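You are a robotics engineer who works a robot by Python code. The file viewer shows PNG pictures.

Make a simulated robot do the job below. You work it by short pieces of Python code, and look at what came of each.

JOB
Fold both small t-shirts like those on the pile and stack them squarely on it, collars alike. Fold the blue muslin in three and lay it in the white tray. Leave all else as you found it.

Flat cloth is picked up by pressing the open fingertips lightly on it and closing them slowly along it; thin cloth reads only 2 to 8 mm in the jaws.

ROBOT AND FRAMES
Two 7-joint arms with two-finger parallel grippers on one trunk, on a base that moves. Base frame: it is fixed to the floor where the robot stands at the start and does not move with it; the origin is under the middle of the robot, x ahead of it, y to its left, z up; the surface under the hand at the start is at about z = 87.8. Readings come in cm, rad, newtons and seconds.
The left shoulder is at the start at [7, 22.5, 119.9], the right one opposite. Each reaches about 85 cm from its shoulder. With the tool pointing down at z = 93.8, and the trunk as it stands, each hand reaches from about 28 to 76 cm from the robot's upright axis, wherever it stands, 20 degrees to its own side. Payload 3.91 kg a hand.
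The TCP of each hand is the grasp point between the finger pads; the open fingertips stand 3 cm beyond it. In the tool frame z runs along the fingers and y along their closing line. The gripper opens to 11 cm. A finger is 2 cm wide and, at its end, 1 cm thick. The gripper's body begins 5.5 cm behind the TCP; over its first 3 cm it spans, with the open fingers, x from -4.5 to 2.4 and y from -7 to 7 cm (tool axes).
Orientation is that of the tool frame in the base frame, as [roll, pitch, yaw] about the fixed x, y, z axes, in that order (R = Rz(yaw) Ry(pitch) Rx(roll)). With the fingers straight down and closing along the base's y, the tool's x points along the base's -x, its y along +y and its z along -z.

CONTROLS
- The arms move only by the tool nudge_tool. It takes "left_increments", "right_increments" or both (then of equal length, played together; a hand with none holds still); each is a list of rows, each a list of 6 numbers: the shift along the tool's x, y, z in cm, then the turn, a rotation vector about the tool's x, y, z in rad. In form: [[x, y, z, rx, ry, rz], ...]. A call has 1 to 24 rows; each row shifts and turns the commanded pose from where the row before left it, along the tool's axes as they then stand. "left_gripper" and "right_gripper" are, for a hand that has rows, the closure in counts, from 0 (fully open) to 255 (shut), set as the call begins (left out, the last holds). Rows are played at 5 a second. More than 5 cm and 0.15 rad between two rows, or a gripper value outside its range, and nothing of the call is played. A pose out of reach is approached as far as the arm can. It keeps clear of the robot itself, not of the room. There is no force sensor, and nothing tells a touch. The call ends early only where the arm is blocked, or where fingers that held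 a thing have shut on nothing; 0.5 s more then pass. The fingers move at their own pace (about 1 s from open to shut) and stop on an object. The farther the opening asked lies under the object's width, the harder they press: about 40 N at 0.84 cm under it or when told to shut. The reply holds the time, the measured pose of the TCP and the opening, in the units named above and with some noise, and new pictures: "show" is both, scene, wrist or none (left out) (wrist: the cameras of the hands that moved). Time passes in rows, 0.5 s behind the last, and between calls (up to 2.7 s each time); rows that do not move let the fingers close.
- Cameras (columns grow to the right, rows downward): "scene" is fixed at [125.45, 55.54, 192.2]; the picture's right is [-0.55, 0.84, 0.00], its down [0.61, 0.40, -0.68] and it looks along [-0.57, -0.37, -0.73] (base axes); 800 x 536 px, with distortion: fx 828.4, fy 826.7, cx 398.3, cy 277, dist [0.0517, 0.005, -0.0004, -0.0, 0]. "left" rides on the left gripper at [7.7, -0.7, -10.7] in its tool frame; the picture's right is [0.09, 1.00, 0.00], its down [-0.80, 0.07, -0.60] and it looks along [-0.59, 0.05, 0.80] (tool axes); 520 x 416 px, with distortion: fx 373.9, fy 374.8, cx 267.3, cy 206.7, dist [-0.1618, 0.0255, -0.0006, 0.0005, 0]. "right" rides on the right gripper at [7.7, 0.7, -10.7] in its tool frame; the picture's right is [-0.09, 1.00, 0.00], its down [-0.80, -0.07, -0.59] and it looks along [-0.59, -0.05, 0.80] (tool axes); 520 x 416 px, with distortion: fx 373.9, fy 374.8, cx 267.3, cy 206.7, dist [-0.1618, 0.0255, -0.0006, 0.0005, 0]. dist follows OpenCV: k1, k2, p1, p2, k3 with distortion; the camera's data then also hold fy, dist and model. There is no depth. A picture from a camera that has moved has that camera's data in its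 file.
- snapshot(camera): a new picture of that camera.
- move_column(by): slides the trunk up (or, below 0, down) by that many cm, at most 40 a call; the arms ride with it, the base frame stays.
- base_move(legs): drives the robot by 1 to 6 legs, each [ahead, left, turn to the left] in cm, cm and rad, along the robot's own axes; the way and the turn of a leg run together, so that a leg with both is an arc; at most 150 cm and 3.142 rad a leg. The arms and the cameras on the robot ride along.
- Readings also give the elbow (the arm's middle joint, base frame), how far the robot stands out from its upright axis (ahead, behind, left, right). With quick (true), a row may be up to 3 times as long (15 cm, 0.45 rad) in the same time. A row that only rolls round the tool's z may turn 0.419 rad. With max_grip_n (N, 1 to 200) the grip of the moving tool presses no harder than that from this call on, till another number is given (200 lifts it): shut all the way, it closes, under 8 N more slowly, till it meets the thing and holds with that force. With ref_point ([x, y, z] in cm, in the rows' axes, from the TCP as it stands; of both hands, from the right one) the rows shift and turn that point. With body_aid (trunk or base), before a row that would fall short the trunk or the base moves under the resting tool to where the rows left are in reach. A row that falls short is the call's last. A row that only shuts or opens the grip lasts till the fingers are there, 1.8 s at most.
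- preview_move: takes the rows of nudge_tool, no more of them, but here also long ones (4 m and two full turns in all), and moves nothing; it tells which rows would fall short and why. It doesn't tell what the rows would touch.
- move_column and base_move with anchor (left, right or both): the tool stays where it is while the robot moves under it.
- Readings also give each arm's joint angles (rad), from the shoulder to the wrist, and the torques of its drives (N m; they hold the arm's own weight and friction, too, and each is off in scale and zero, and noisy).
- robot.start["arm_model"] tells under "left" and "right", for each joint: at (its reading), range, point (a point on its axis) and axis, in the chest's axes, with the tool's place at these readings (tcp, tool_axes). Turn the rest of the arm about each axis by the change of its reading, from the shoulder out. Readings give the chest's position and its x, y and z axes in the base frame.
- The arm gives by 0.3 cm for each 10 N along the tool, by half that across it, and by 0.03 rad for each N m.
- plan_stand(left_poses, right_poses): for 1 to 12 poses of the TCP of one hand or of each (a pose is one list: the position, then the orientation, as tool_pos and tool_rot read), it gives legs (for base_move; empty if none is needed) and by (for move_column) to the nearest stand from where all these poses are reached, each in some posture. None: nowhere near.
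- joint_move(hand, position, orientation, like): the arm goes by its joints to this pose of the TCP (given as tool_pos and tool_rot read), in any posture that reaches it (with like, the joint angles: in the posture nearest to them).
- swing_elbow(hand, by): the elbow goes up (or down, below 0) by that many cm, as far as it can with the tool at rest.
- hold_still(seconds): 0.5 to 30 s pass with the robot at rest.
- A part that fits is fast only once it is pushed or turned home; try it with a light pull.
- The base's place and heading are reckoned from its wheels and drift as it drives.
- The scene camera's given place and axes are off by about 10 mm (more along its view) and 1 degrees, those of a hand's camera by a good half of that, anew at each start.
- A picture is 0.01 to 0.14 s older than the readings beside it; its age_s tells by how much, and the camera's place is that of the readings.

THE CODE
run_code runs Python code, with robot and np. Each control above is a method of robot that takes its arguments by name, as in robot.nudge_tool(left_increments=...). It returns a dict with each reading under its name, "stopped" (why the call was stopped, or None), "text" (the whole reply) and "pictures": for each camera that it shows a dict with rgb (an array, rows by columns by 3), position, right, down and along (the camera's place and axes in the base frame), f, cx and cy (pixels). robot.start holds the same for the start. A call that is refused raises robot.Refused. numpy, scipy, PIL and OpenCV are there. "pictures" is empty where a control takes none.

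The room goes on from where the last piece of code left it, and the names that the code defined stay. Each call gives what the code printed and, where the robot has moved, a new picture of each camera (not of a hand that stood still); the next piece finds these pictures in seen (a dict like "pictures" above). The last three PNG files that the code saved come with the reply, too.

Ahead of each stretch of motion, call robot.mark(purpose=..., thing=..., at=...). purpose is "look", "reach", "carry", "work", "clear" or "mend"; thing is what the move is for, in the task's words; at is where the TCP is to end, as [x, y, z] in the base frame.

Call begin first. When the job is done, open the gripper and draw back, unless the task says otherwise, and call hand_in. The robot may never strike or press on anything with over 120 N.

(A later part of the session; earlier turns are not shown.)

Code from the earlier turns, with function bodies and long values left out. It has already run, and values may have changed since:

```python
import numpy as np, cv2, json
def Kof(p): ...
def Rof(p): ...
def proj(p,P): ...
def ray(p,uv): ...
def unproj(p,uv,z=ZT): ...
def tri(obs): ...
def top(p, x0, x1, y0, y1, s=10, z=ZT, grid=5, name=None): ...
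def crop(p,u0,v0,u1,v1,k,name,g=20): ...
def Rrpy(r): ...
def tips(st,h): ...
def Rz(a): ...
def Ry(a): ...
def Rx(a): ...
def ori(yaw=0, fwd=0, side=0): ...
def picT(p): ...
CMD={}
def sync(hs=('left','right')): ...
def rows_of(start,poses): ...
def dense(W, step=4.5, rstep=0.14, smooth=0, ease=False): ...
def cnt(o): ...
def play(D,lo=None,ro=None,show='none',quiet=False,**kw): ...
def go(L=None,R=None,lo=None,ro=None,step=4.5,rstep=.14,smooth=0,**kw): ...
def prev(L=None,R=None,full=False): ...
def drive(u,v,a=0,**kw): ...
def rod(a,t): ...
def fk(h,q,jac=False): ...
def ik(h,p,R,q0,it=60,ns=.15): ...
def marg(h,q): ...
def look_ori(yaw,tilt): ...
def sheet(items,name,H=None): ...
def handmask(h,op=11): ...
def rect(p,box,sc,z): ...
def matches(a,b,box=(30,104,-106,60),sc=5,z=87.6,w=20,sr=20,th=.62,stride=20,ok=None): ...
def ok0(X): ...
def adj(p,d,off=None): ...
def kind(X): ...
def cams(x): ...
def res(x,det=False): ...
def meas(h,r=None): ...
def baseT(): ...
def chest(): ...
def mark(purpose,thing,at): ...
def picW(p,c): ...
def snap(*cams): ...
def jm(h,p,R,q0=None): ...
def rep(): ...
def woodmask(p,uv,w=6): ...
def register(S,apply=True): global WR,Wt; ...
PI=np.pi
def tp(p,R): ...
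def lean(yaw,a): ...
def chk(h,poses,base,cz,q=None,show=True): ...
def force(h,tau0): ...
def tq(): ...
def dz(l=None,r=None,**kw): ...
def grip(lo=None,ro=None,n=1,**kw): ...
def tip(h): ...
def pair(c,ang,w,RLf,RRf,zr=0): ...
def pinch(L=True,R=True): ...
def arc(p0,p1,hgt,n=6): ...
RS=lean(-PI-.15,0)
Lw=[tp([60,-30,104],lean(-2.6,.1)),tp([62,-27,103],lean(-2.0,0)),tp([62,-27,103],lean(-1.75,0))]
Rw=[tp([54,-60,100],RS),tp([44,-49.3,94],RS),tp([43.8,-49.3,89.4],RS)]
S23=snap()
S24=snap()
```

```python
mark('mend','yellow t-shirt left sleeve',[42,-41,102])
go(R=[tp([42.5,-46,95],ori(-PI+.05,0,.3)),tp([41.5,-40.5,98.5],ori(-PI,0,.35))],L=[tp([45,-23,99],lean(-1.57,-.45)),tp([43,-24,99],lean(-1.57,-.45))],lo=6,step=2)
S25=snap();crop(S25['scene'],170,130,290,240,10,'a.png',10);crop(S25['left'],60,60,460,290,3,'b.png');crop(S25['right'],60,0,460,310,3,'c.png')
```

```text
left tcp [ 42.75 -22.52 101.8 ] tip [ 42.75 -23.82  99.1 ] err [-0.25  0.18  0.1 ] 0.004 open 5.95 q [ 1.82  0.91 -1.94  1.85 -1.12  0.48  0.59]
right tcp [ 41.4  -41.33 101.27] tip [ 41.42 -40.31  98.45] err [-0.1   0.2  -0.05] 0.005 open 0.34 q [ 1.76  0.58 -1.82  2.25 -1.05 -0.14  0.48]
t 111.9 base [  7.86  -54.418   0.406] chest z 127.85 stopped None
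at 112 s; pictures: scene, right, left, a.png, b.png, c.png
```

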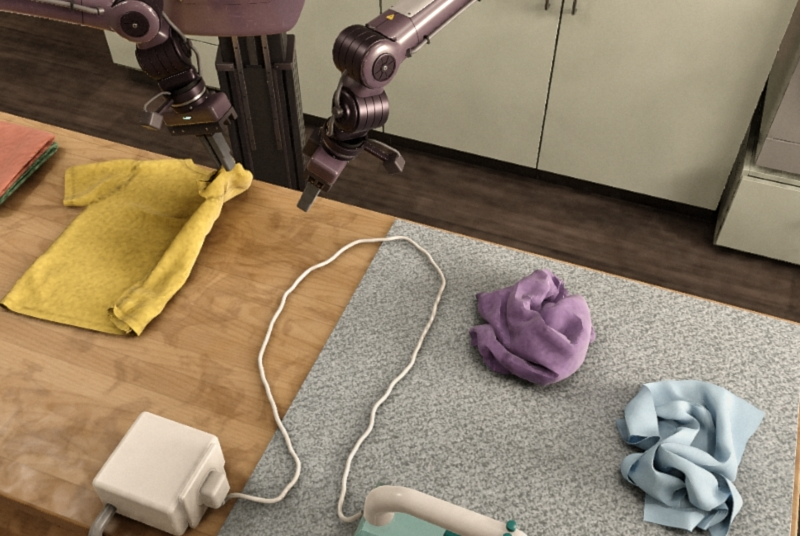

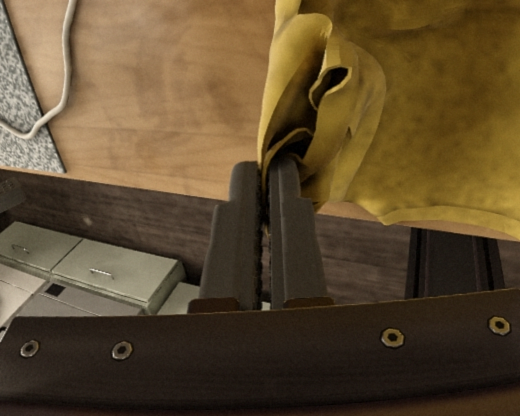

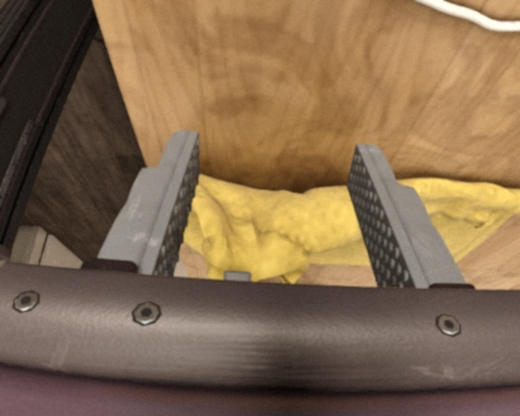

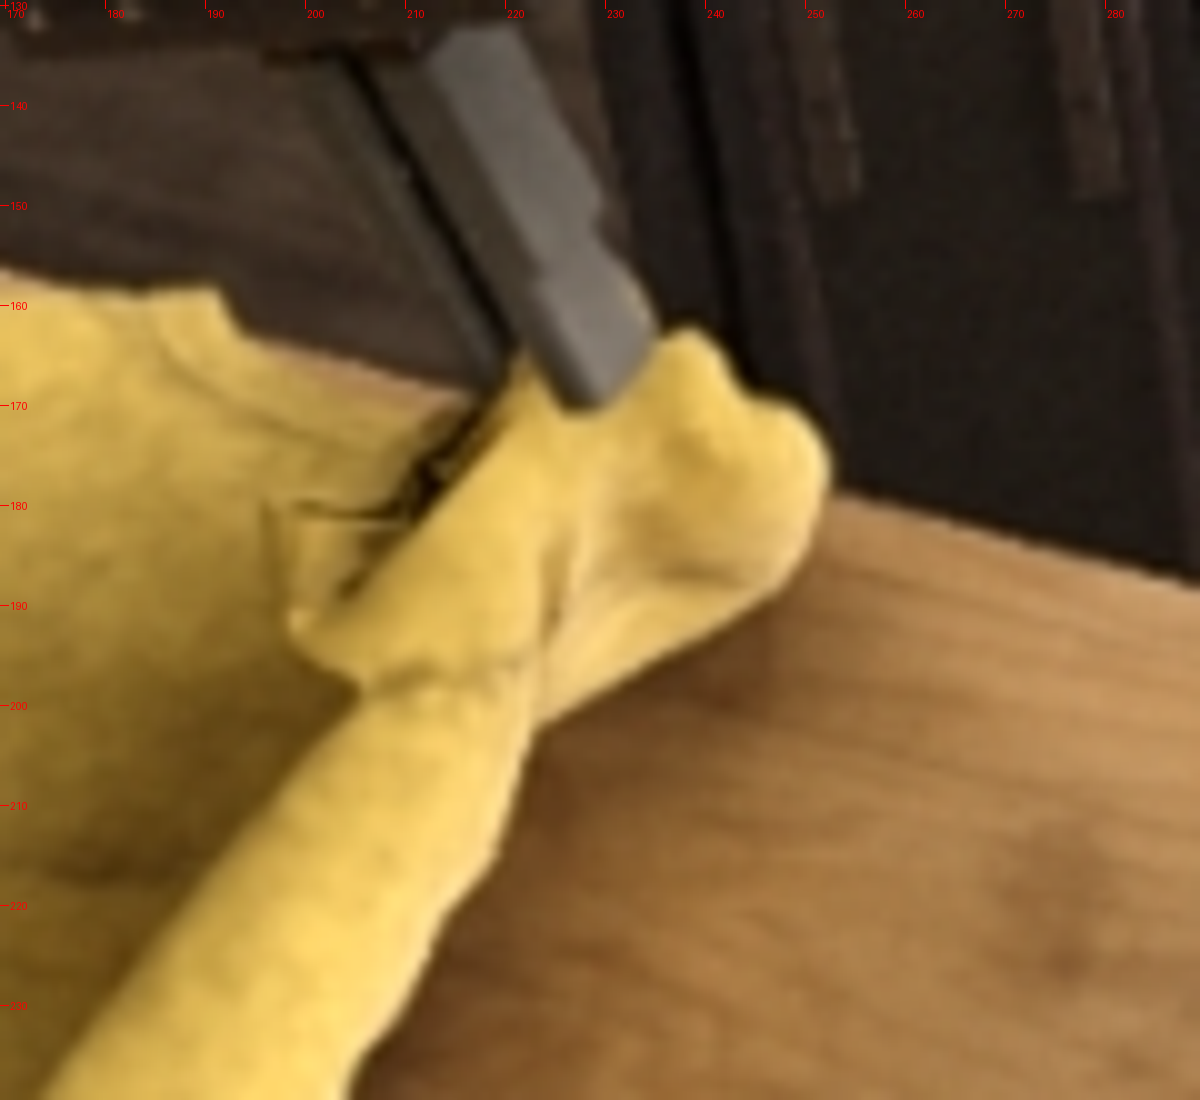

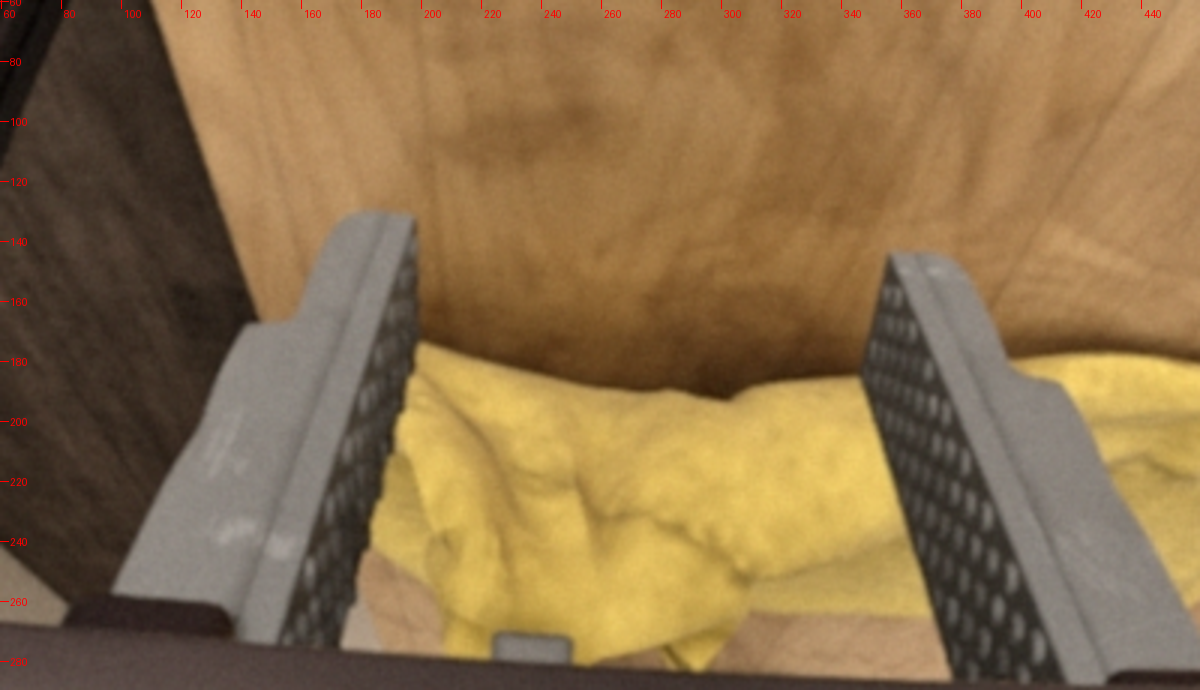

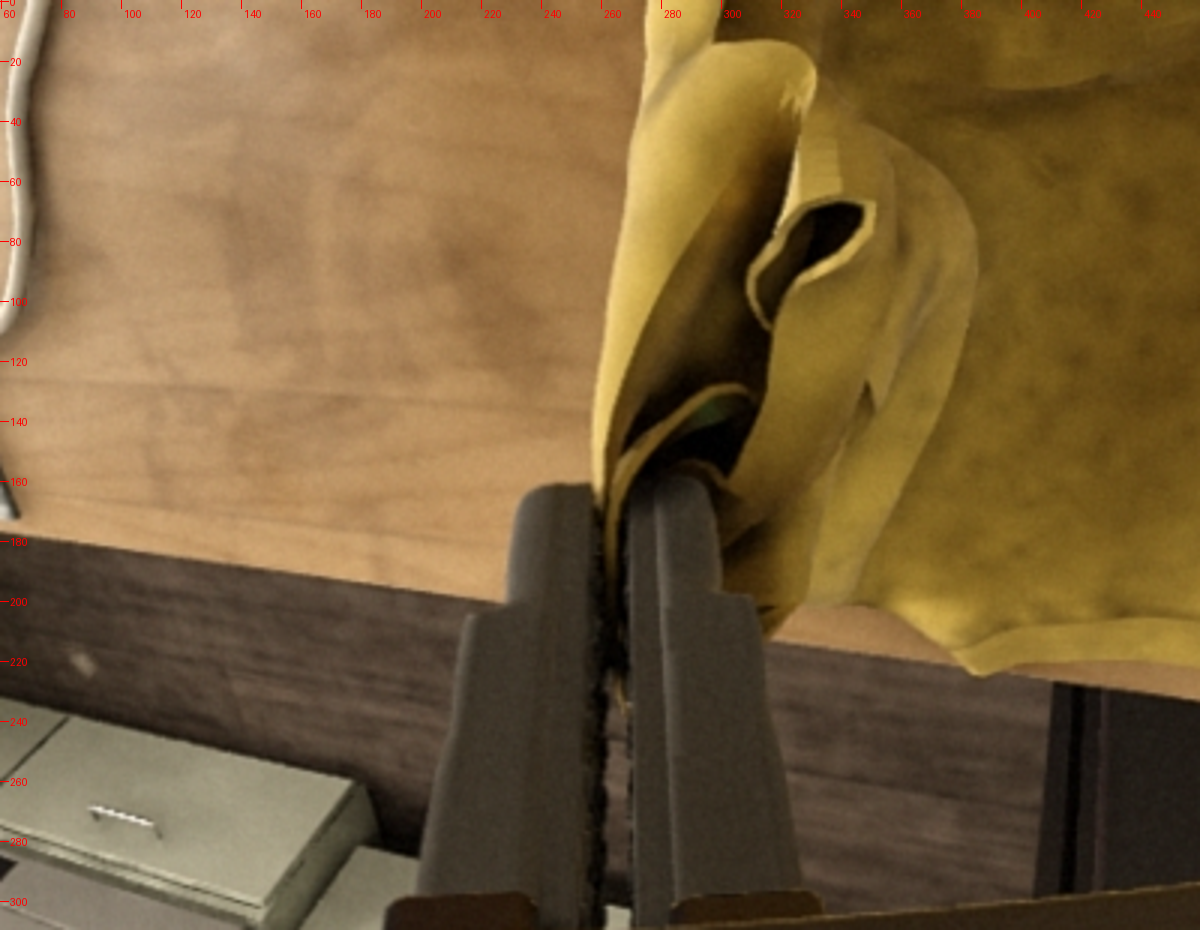

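```python
Rw=[tp([42,-35.5,95.5],ori(-PI,0,.25)),tp([42.5,-32,91.5],ori(-PI,0,.1)),tp([42.5,-31.3,89.3],ori(-PI,0,0))]
Lw=[tp([46,-18,101],lean(-1.57,-.4)),tp([48,-14,103],lean(-1.57,-.35)),tp([48,-14,103],lean(-1.57,-.35))]
if 'every row' in prev(Lw,Rw)['text']:
    mark('mend','yellow t-shirt left sleeve',[42.5,-31.3,92.3])
    go(Lw,Rw,step=2.2,smooth=1,quiet=True)
    grip(ro=3,max_grip_n=200,quiet=True)
    go(R=[tp([42.5,-30.5,94],ori(-PI,0,0)),tp([45,-38,99],ori(-3.7,0,.15))],step=[2,3])
    S26=snap();top(S26['scene'],25,90,-85,-15,s=14,z=88.5,name='a.png');crop(S26['scene'],190,160,330,280,9,'b.png',10)
```

```text
every row is in reach
left tcp [ 47.84 -12.72 105.91] tip [ 47.85 -13.76 103.1 ] err [-0.16  0.25  0.09] 0.007 open 5.95 q [ 1.94  0.76 -2.04  1.46 -1.29  0.63  0.3 ]
right tcp [ 45.02 -38.21 101.94] tip [ 45.01 -37.77  98.97] err [ 0.02  0.23 -0.03] 0.002 open 3.03 q [ 1.78  0.36 -1.78  1.95 -1.24  0.07  0.99]
t 117.6 base [  7.86  -54.418   0.406] chest z 127.77 stopped None
at 118 s; pictures: scene, right, left, a.png, b.png
```

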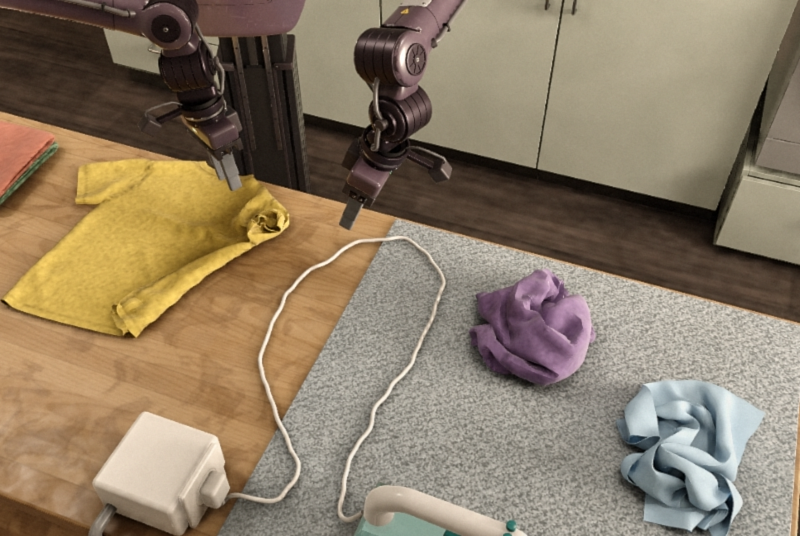

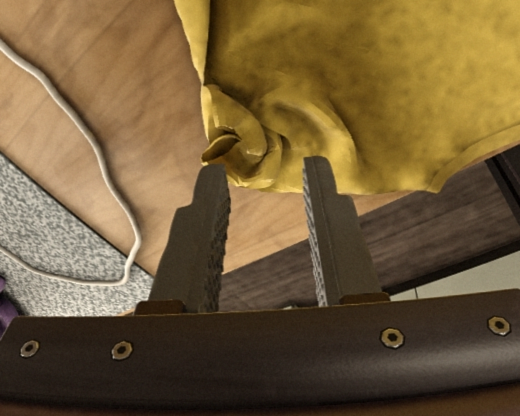

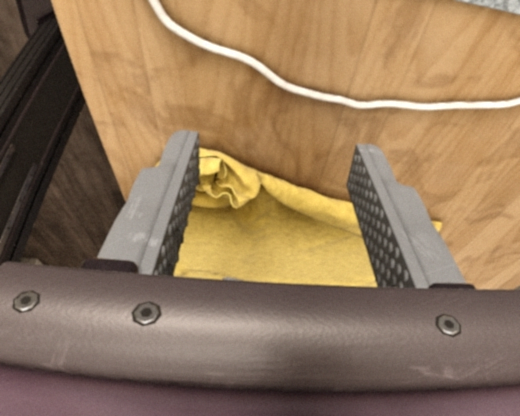

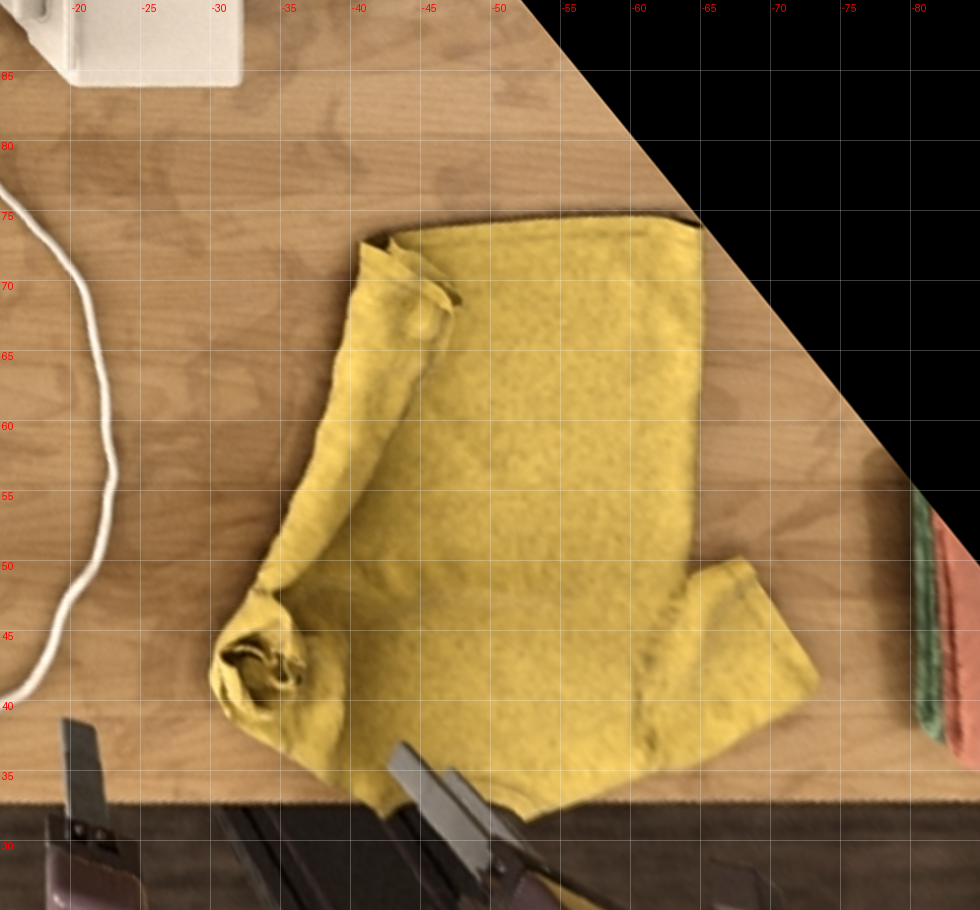

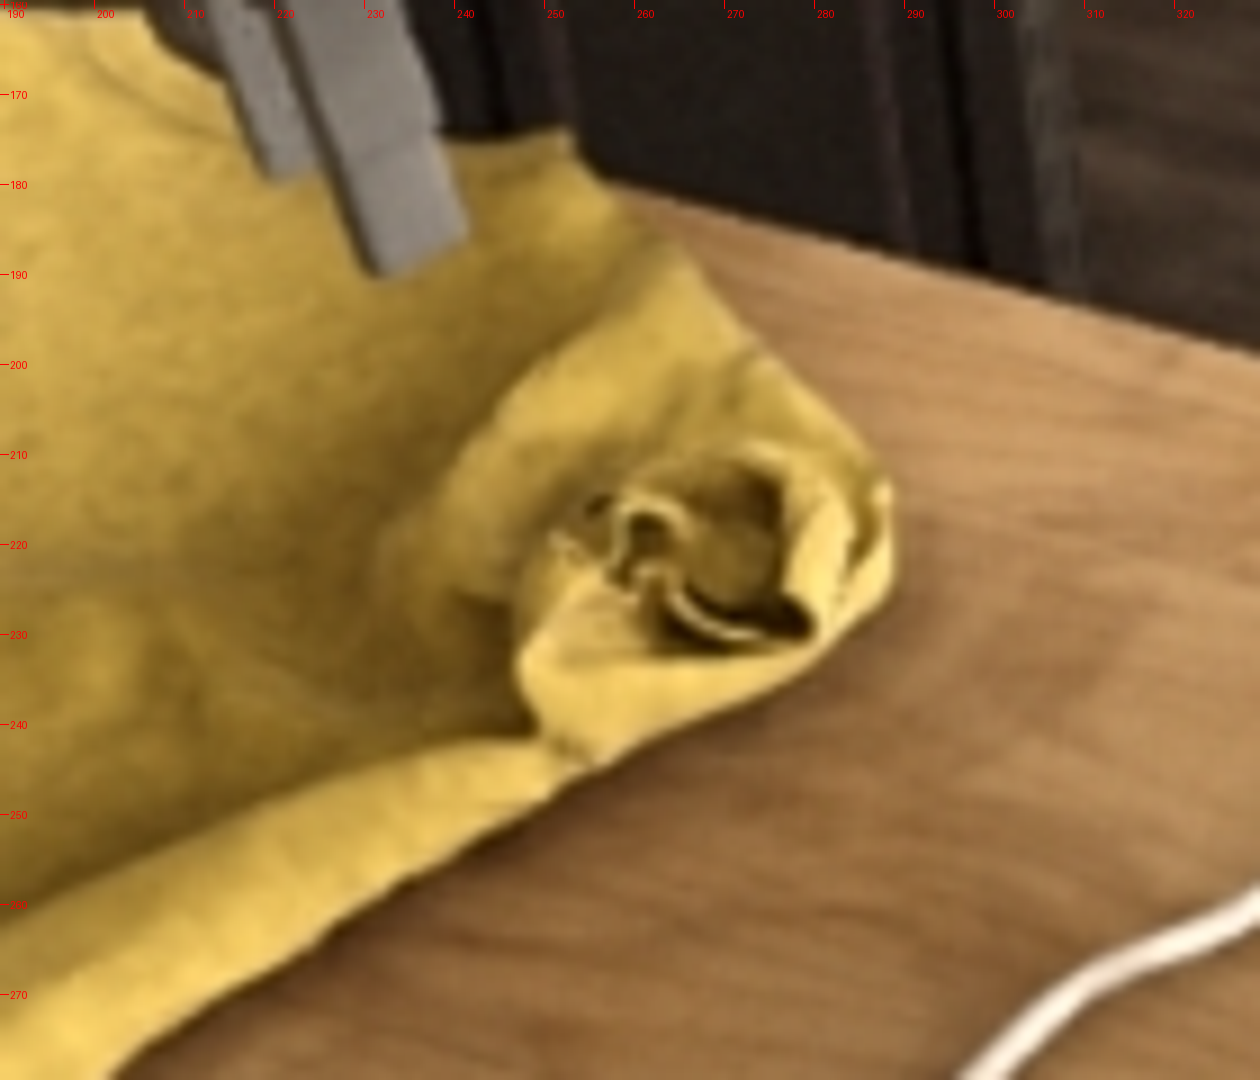

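```python
RP=lean(-1.5*PI,-.35);RS=lean(-PI/2,0)
Lw=[tp([43,-28,98],lean(-1.57,-.1)),tp([41.5,-38.5,94],RS),tp([41.5,-39.3,89.5],RS),tp([41.5,-39.3,88.5],RS)]
Rw=[tp([42.5,-48,94],lean(-4.4,-.3)),tp([42,-49,92],RP),tp([42,-49,89],RP),tp([42,-49,88.0],RP)]
L3=[tp([41.7,-36,88.25],RS),tp([42,-23,88.15],RS),tp([42,-23,93],RS),tp([43,-27,98],RS)]
if 'every row' in prev(Lw+L3,Rw+[Rw[-1]]*4)['text']:
    mark('mend','yellow t-shirt left sleeve',[42,-23,91.2])
    go(Lw,Rw,lo=3,ro=9,step=[4,3.5,2.5,1],smooth=0)
    go(L3,step=[1.3,1.3,2.5,4])
    S27=snap();top(S27['scene'],25,90,-85,-15,s=14,z=88.3,name='a.png');crop(S27['scene'],200,160,340,280,9,'b.png',10)
```

```text
every row is in reach
left tcp [ 41.42 -39.14  91.66] tip [ 41.41 -39.14  88.66] err [-0.08  0.16  0.16] 0.002 open 3.06 q [ 1.66  0.22 -1.99  1.88 -1.17 -0.04  1.23]
right tcp [ 42.09 -49.98  91.1 ] tip [ 42.09 -48.94  88.29] err [0.09 0.05 0.28] 0.004 open 9.01 q [ 1.41  0.92 -1.92  2.28 -0.88 -0.41  1.58]
t 121.1 base [  7.86  -54.418   0.406] chest z 127.91 stopped None
left tcp [ 42.9  -26.92 101.19] tip [ 42.9  -26.91  98.19] err [-0.1   0.08  0.19] 0.004 open 3.06 q [ 1.93  0.57 -2.01  1.97 -1.24  0.18  0.96]
right tcp [ 42.08 -49.97  91.1 ] tip [ 42.08 -48.93  88.29] err [0.08 0.06 0.28] 0.004 open 9.01 q [ 1.41  0.92 -1.92  2.28 -0.88 -0.41  1.58]
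t 125.1 base [  7.86  -54.418   0.406] chest z 127.92 stopped None
at 125 s; pictures: scene, right, left, a.png, b.png
```

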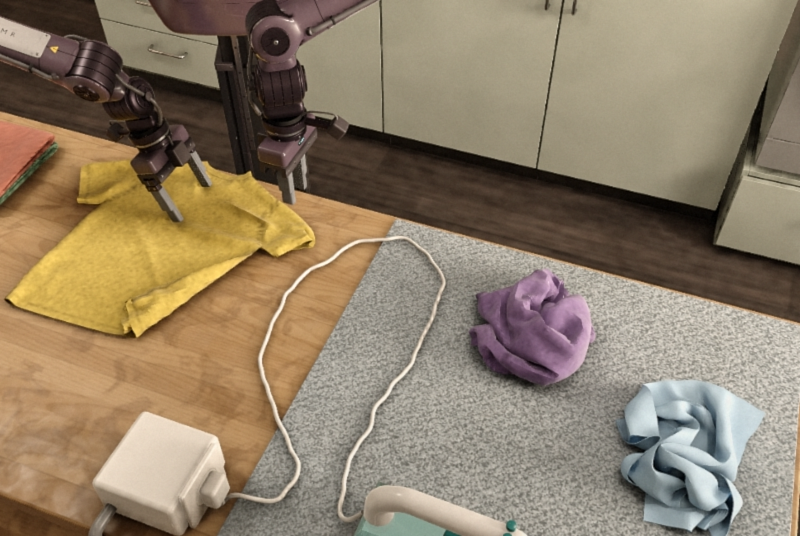

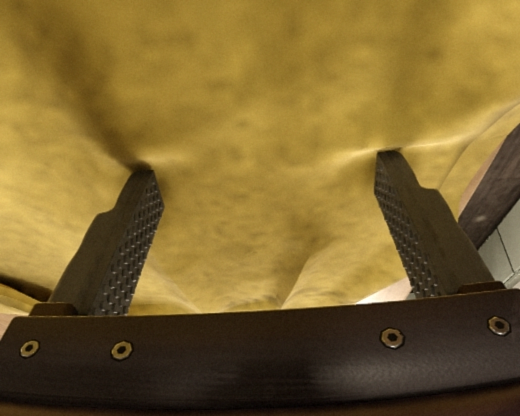

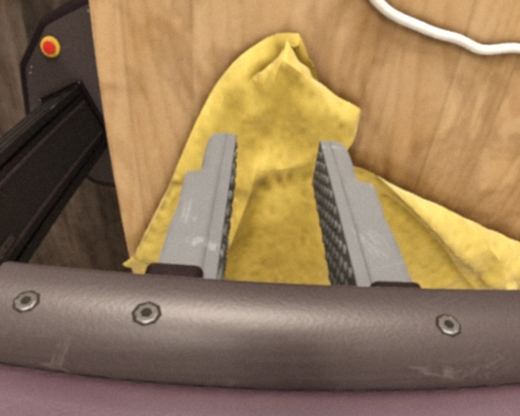

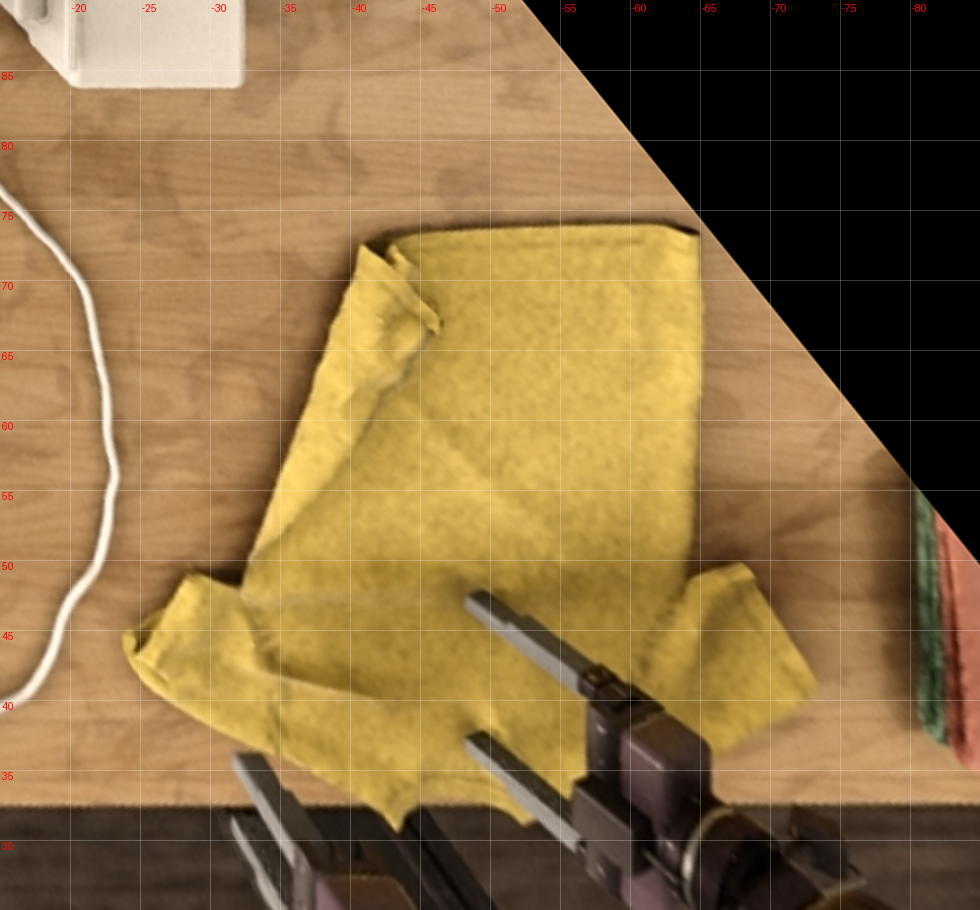

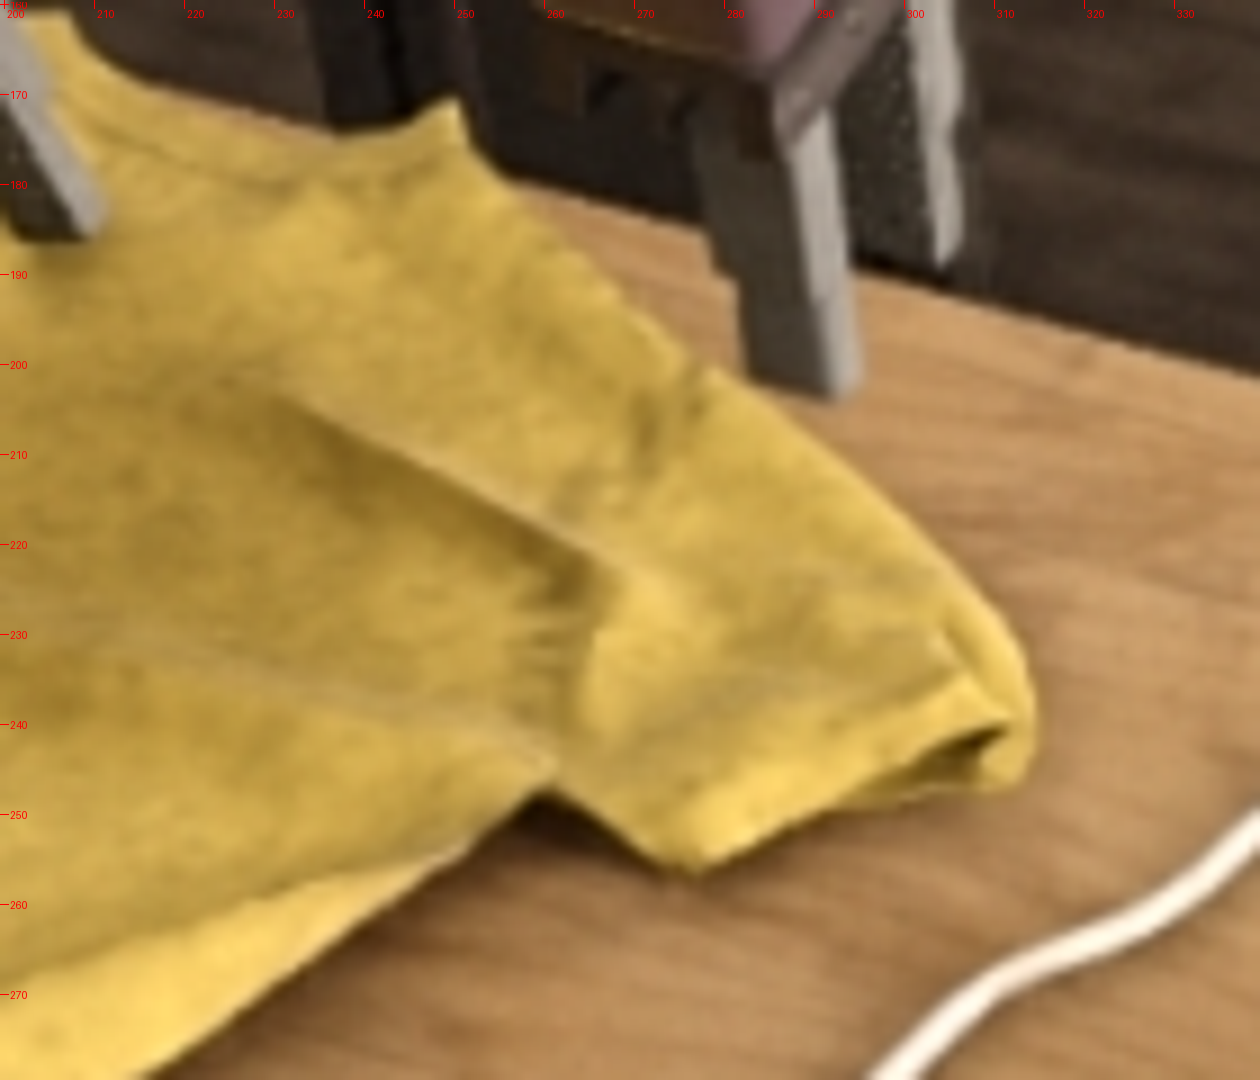

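```python
RLc=lean(-3.75,0);RRc=lean(-PI,0)
Lw=[tp([43,-26.5,98],lean(-2.0,0)),tp([43.5,-26,97],lean(-3.2,0)),tp([43.8,-25.6,94.5],RLc)]
Rw=[tp([43,-50,93],lean(-4.5,-.3)),tp([61,-48,98],lean(-3.5,0)),tp([66.3,-45.2,94],RRc)]
if 'every row' in prev(Lw,Rw)['text']:
    mark('reach','yellow t-shirt left cuff and hem corner',[43.8,-25.6,97.5])
    go(Lw,Rw,lo=3.2,ro=3.5,smooth=1)
    S28=snap();top(S28['left'],36,54,-36,-18,s=40,z=88.5,name='t1.png',grid=2);top(S28['right'],58,76,-54,-36,s=40,z=88.6,name='t2.png',grid=2);sheet(['t1.png','t2.png'],'a.png')
```

```text
every row is in reach
left tcp [ 43.73 -25.4   97.66] tip [ 43.74 -25.38  94.66] err [-0.07  0.2   0.16] 0.006 open 3.06 q [ 2.    0.5  -2.22  1.93 -1.04  0.19 -1.22]
right tcp [ 66.33 -44.98  96.99] tip [ 66.35 -44.99  93.99] err [ 0.03  0.22 -0.01] 0.007 open 3.5 q [ 1.81  0.35 -2.13  1.32 -1.15  0.32 -0.19]
t 129.3 base [  7.86  -54.418   0.406] chest z 127.84 stopped None
at 129 s; pictures: scene, right, left, t1.png, t2.png, a.png
```

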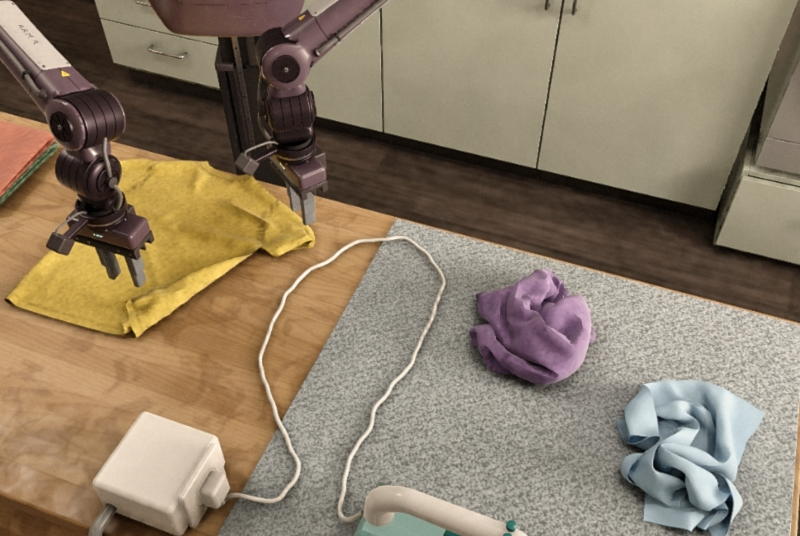

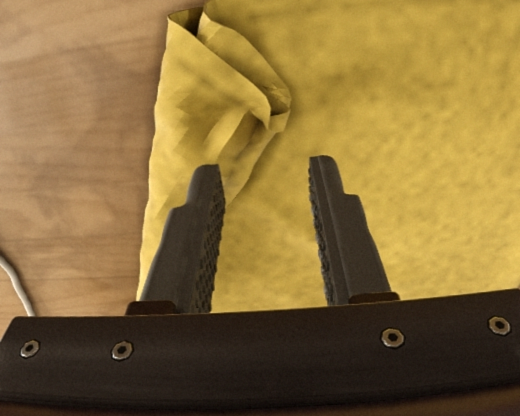

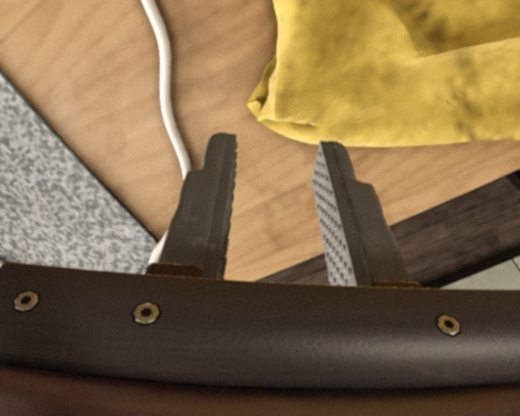

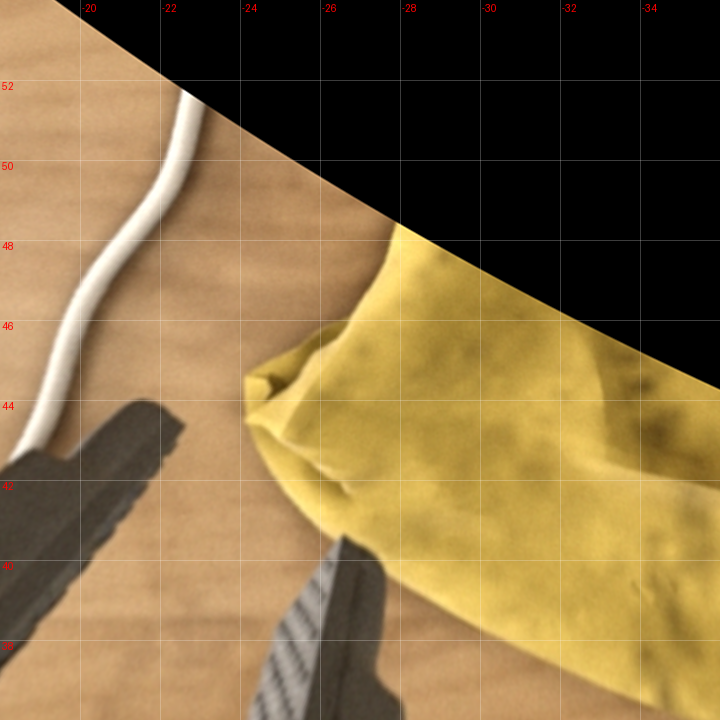

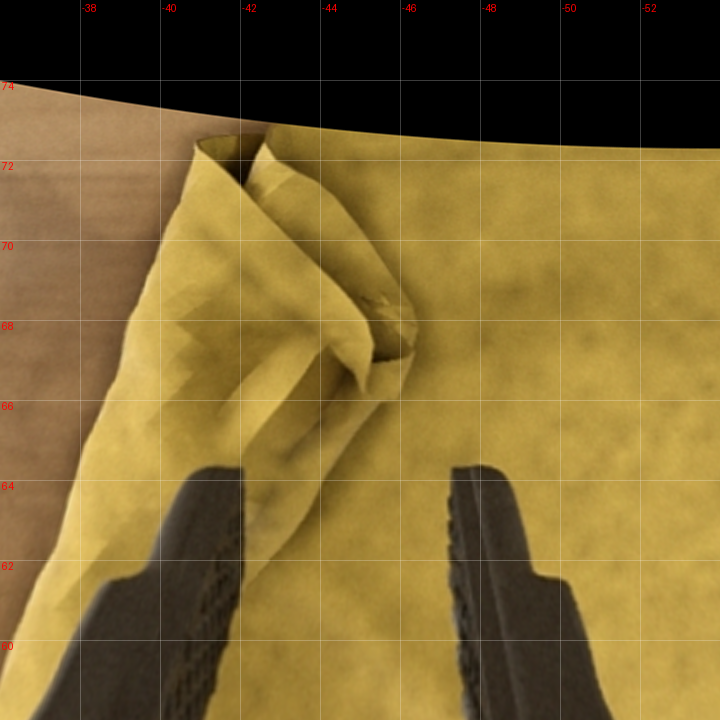

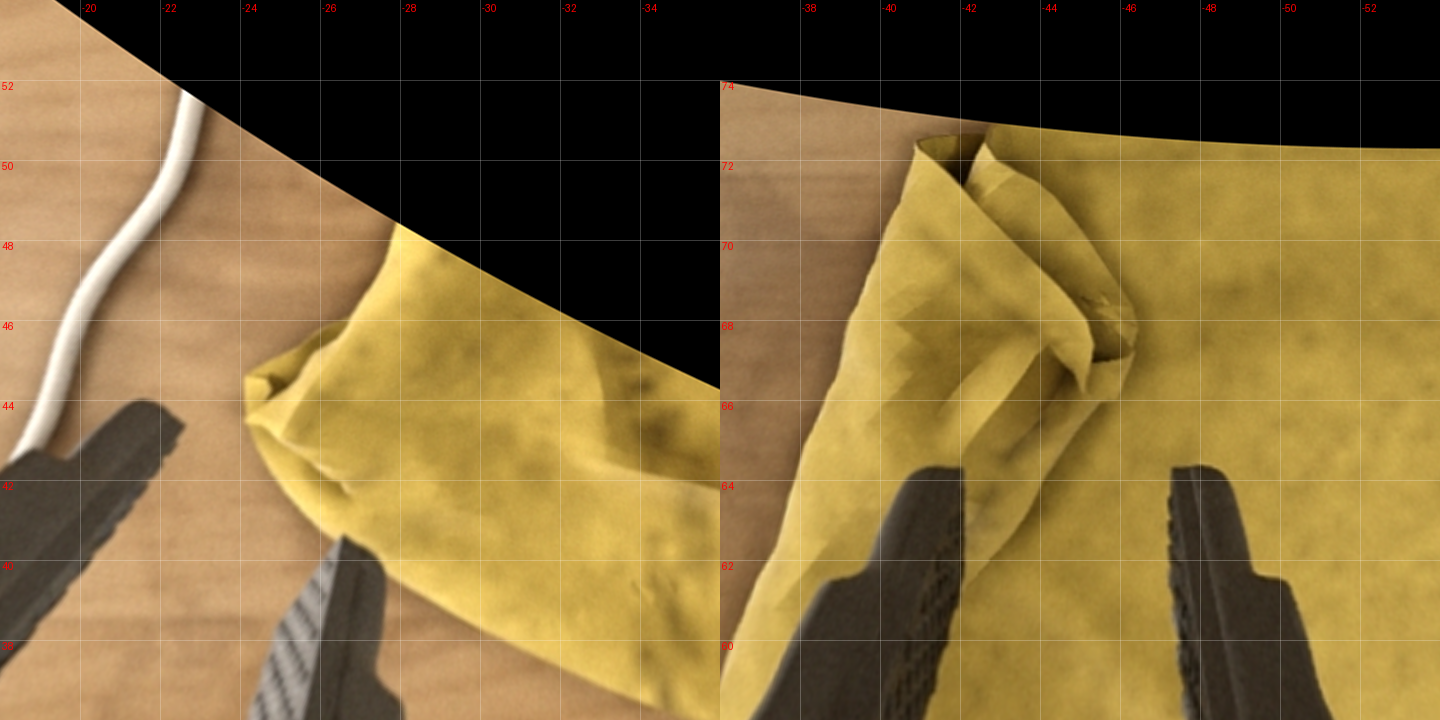

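```python
go([tp([43.6,-25.5,90],RLc),tp([43.6,-25.5,87.75],RLc)],[tp([67.1,-45.5,90.3],RRc),tp([67.1,-45.5,88.25],RRc)],ro=3.0,step=[3,1.2])
pinch()
```

```text
left tcp [ 43.55 -25.33  91.03] tip [ 43.56 -25.33  88.03] err [-0.05  0.17  0.28] 0.004 open 3.06 q [ 1.81  0.48 -2.22  1.84 -1.    0.05 -1.28]
right tcp [ 67.15 -45.26  91.25] tip [ 67.17 -45.26  88.25] err [0.05 0.24 0.  ] 0.007 open 3.03 q [ 1.69  0.31 -2.17  1.22 -1.07  0.28 -0.23]
t 130.5 base [  7.86  -54.418   0.406] chest z 127.84 stopped None
left tcp [ 43.58 -25.32  91.05] tip [ 43.6  -25.33  88.05] err [-0.02  0.18  0.3 ] 0.007 open 0.31 q [ 1.8   0.49 -2.22  1.84 -0.99  0.05 -1.28]
right tcp [ 67.2  -45.32  91.26] tip [ 67.19 -45.31  88.26] err [0.1  0.18 0.01] 0.006 open 0.44 q [ 1.69  0.32 -2.16  1.21 -1.07  0.29 -0.23]
t 133.9 base [  7.86  -54.418   0.406] chest z 127.83 stopped None
at 134 s; pictures: scene, right, left
```

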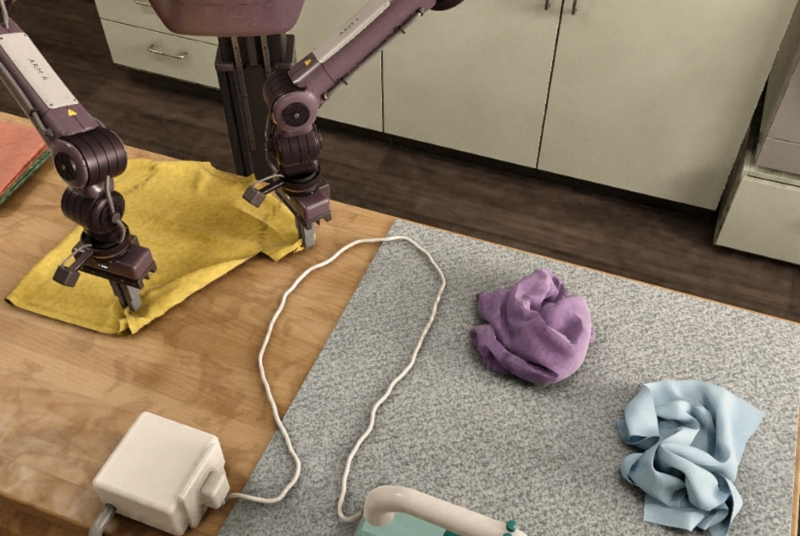

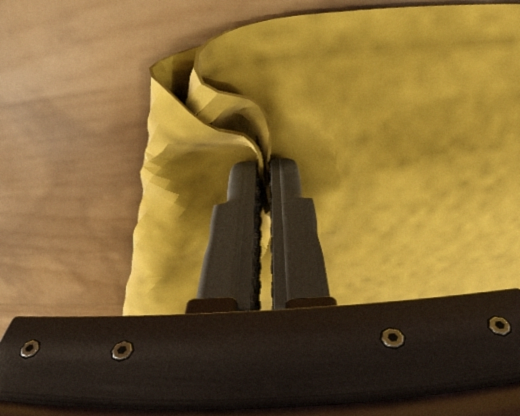

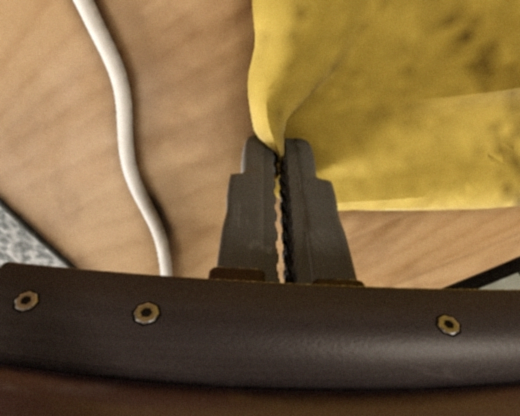

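```python
n=6
Lp=arc([42,-25.5,89],[41,-52.8,89.8],12.3,n)
Rp=[[67.8,-44.5,90],[69.3,-42.5,92],[71,-41.5,93],[71.8,-43,92.5],[72,-45,91],[72,-46.3,89.7]]
f=np.linspace(0,1,n+1)[1:]
Rw=[tp(p,ori(-PI+.5*t,.2*min(1,2*t),.5*t)) for p,t in zip(Rp,f)];Lw=[tp(p,ori(-3.75+1.1*t,0,.12*t)) for p,t in zip(Lp,f)]
if 'every row' in prev(Lw,Rw)['text']:
    mark('work','yellow t-shirt: fold left side in',[41,-52.8,93])
    go(Lw,Rw,lo=0,ro=0,step=2.2,rstep=.09,max_grip_n=20)
    S29=snap();top(S29['scene'],25,90,-85,-15,s=14,z=88.8,name='a.png')
```

```text
every row is in reach
left tcp [ 41.07 -53.04  92.88] tip [ 41.08 -52.69  89.9 ] err [0.07 0.12 0.1 ] 0.005 open 0.31 q [ 1.76 -0.34 -1.99  1.64 -1.2   0.14  0.48]
right tcp [ 71.49 -47.52  92.31] tip [ 72.08 -46.12  89.72] err [0.08 0.19 0.03] 0.005 open 0.37 q [ 1.7   0.74 -2.2   1.52 -0.5   0.09 -0.78]
t 138.5 base [  7.86  -54.418   0.406] chest z 127.84 stopped None
at 139 s; pictures: scene, right, left, a.png
```

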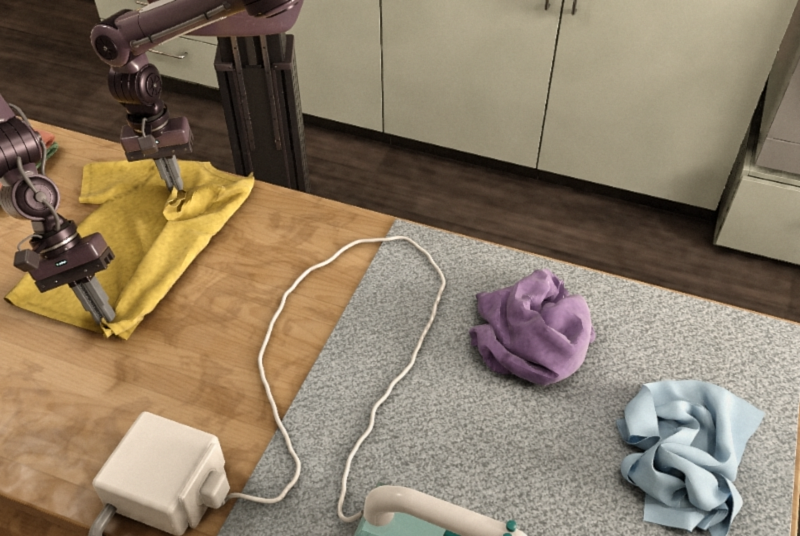

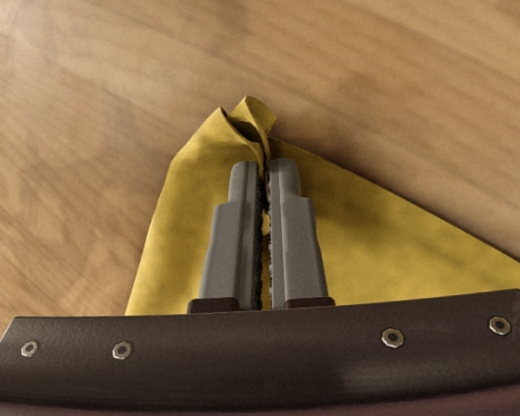

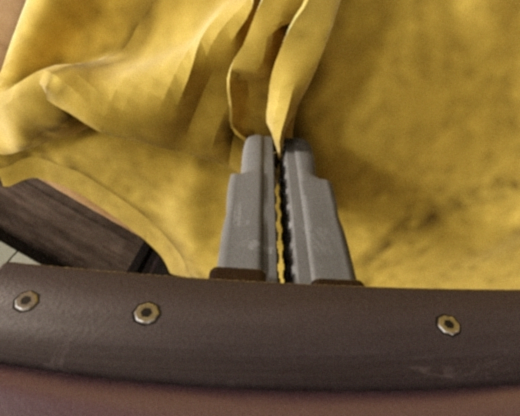

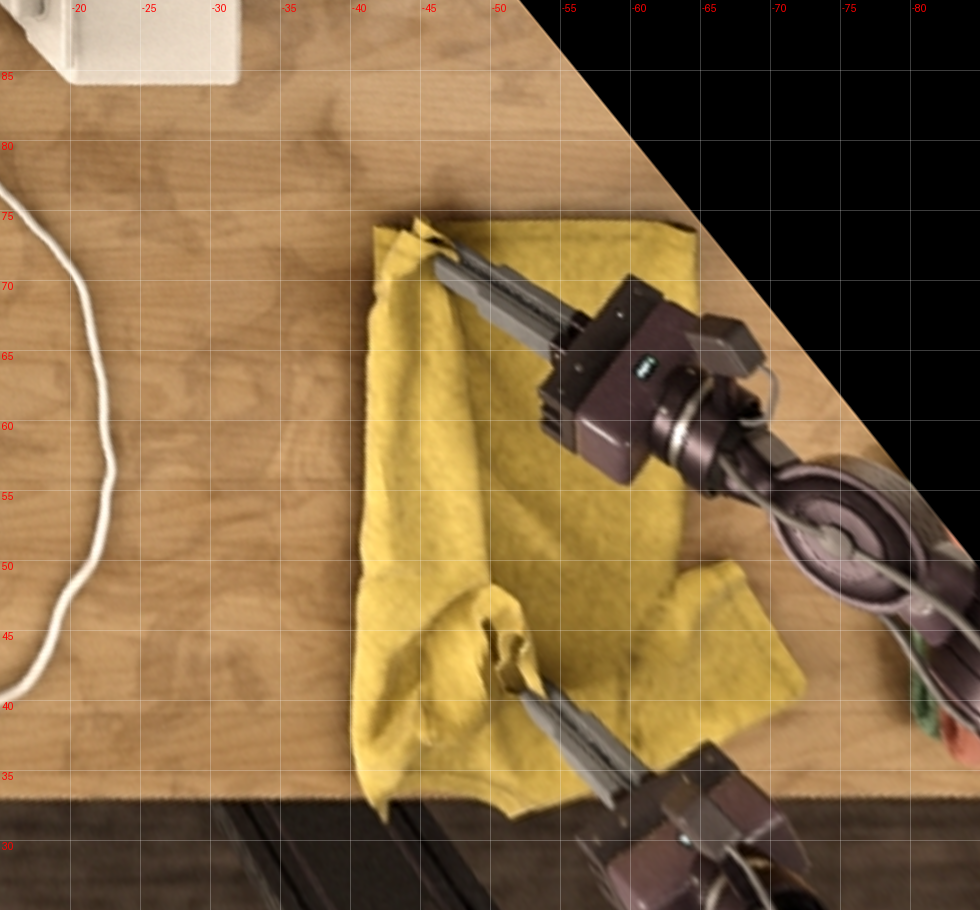

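```python
mark('clear','yellow t-shirt',[44,-50,104])
grip(2.5,2.2,max_grip_n=200,quiet=True)
Lw=[tp([41,-55,89.4],CMD['left'][1]),tp([41.5,-55.3,94],CMD['left'][1]),tp([46,-46,102],lean(-2.6,.1))]
Rw=[tp([72.2,-48.5,89.5],CMD['right'][1]),tp([71,-52,95],CMD['right'][1]),tp([62,-66,103],lean(-PI,.15))]
if 'every row' in prev(Lw,Rw)['text']:
    go(Lw,Rw,step=[1.2,3,4])
    S30=snap();top(S30['scene'],25,90,-85,-15,s=14,z=88.8,name='a.png');crop(S30['scene'],140,150,280,260,9,'b.png',10)
```

```text
every row is in reach
left tcp [ 45.64 -46.   105.07] tip [ 45.89 -45.84 102.09] err [-0.11  0.15  0.08] 0.005 open 2.48 q [ 2.03 -0.01 -1.85  1.83 -1.23  0.27  0.39]
right tcp [ 61.52 -65.68 105.99] tip [ 61.98 -65.67 103.03] err [-0.03  0.32  0.02] 0.006 open 2.18 q [ 2.19  1.12 -2.15  2.05 -1.4   0.07 -0.29]
t 143.8 base [  7.86  -54.418   0.406] chest z 127.73 stopped None
at 144 s; pictures: scene, right, left, a.png, b.png
```

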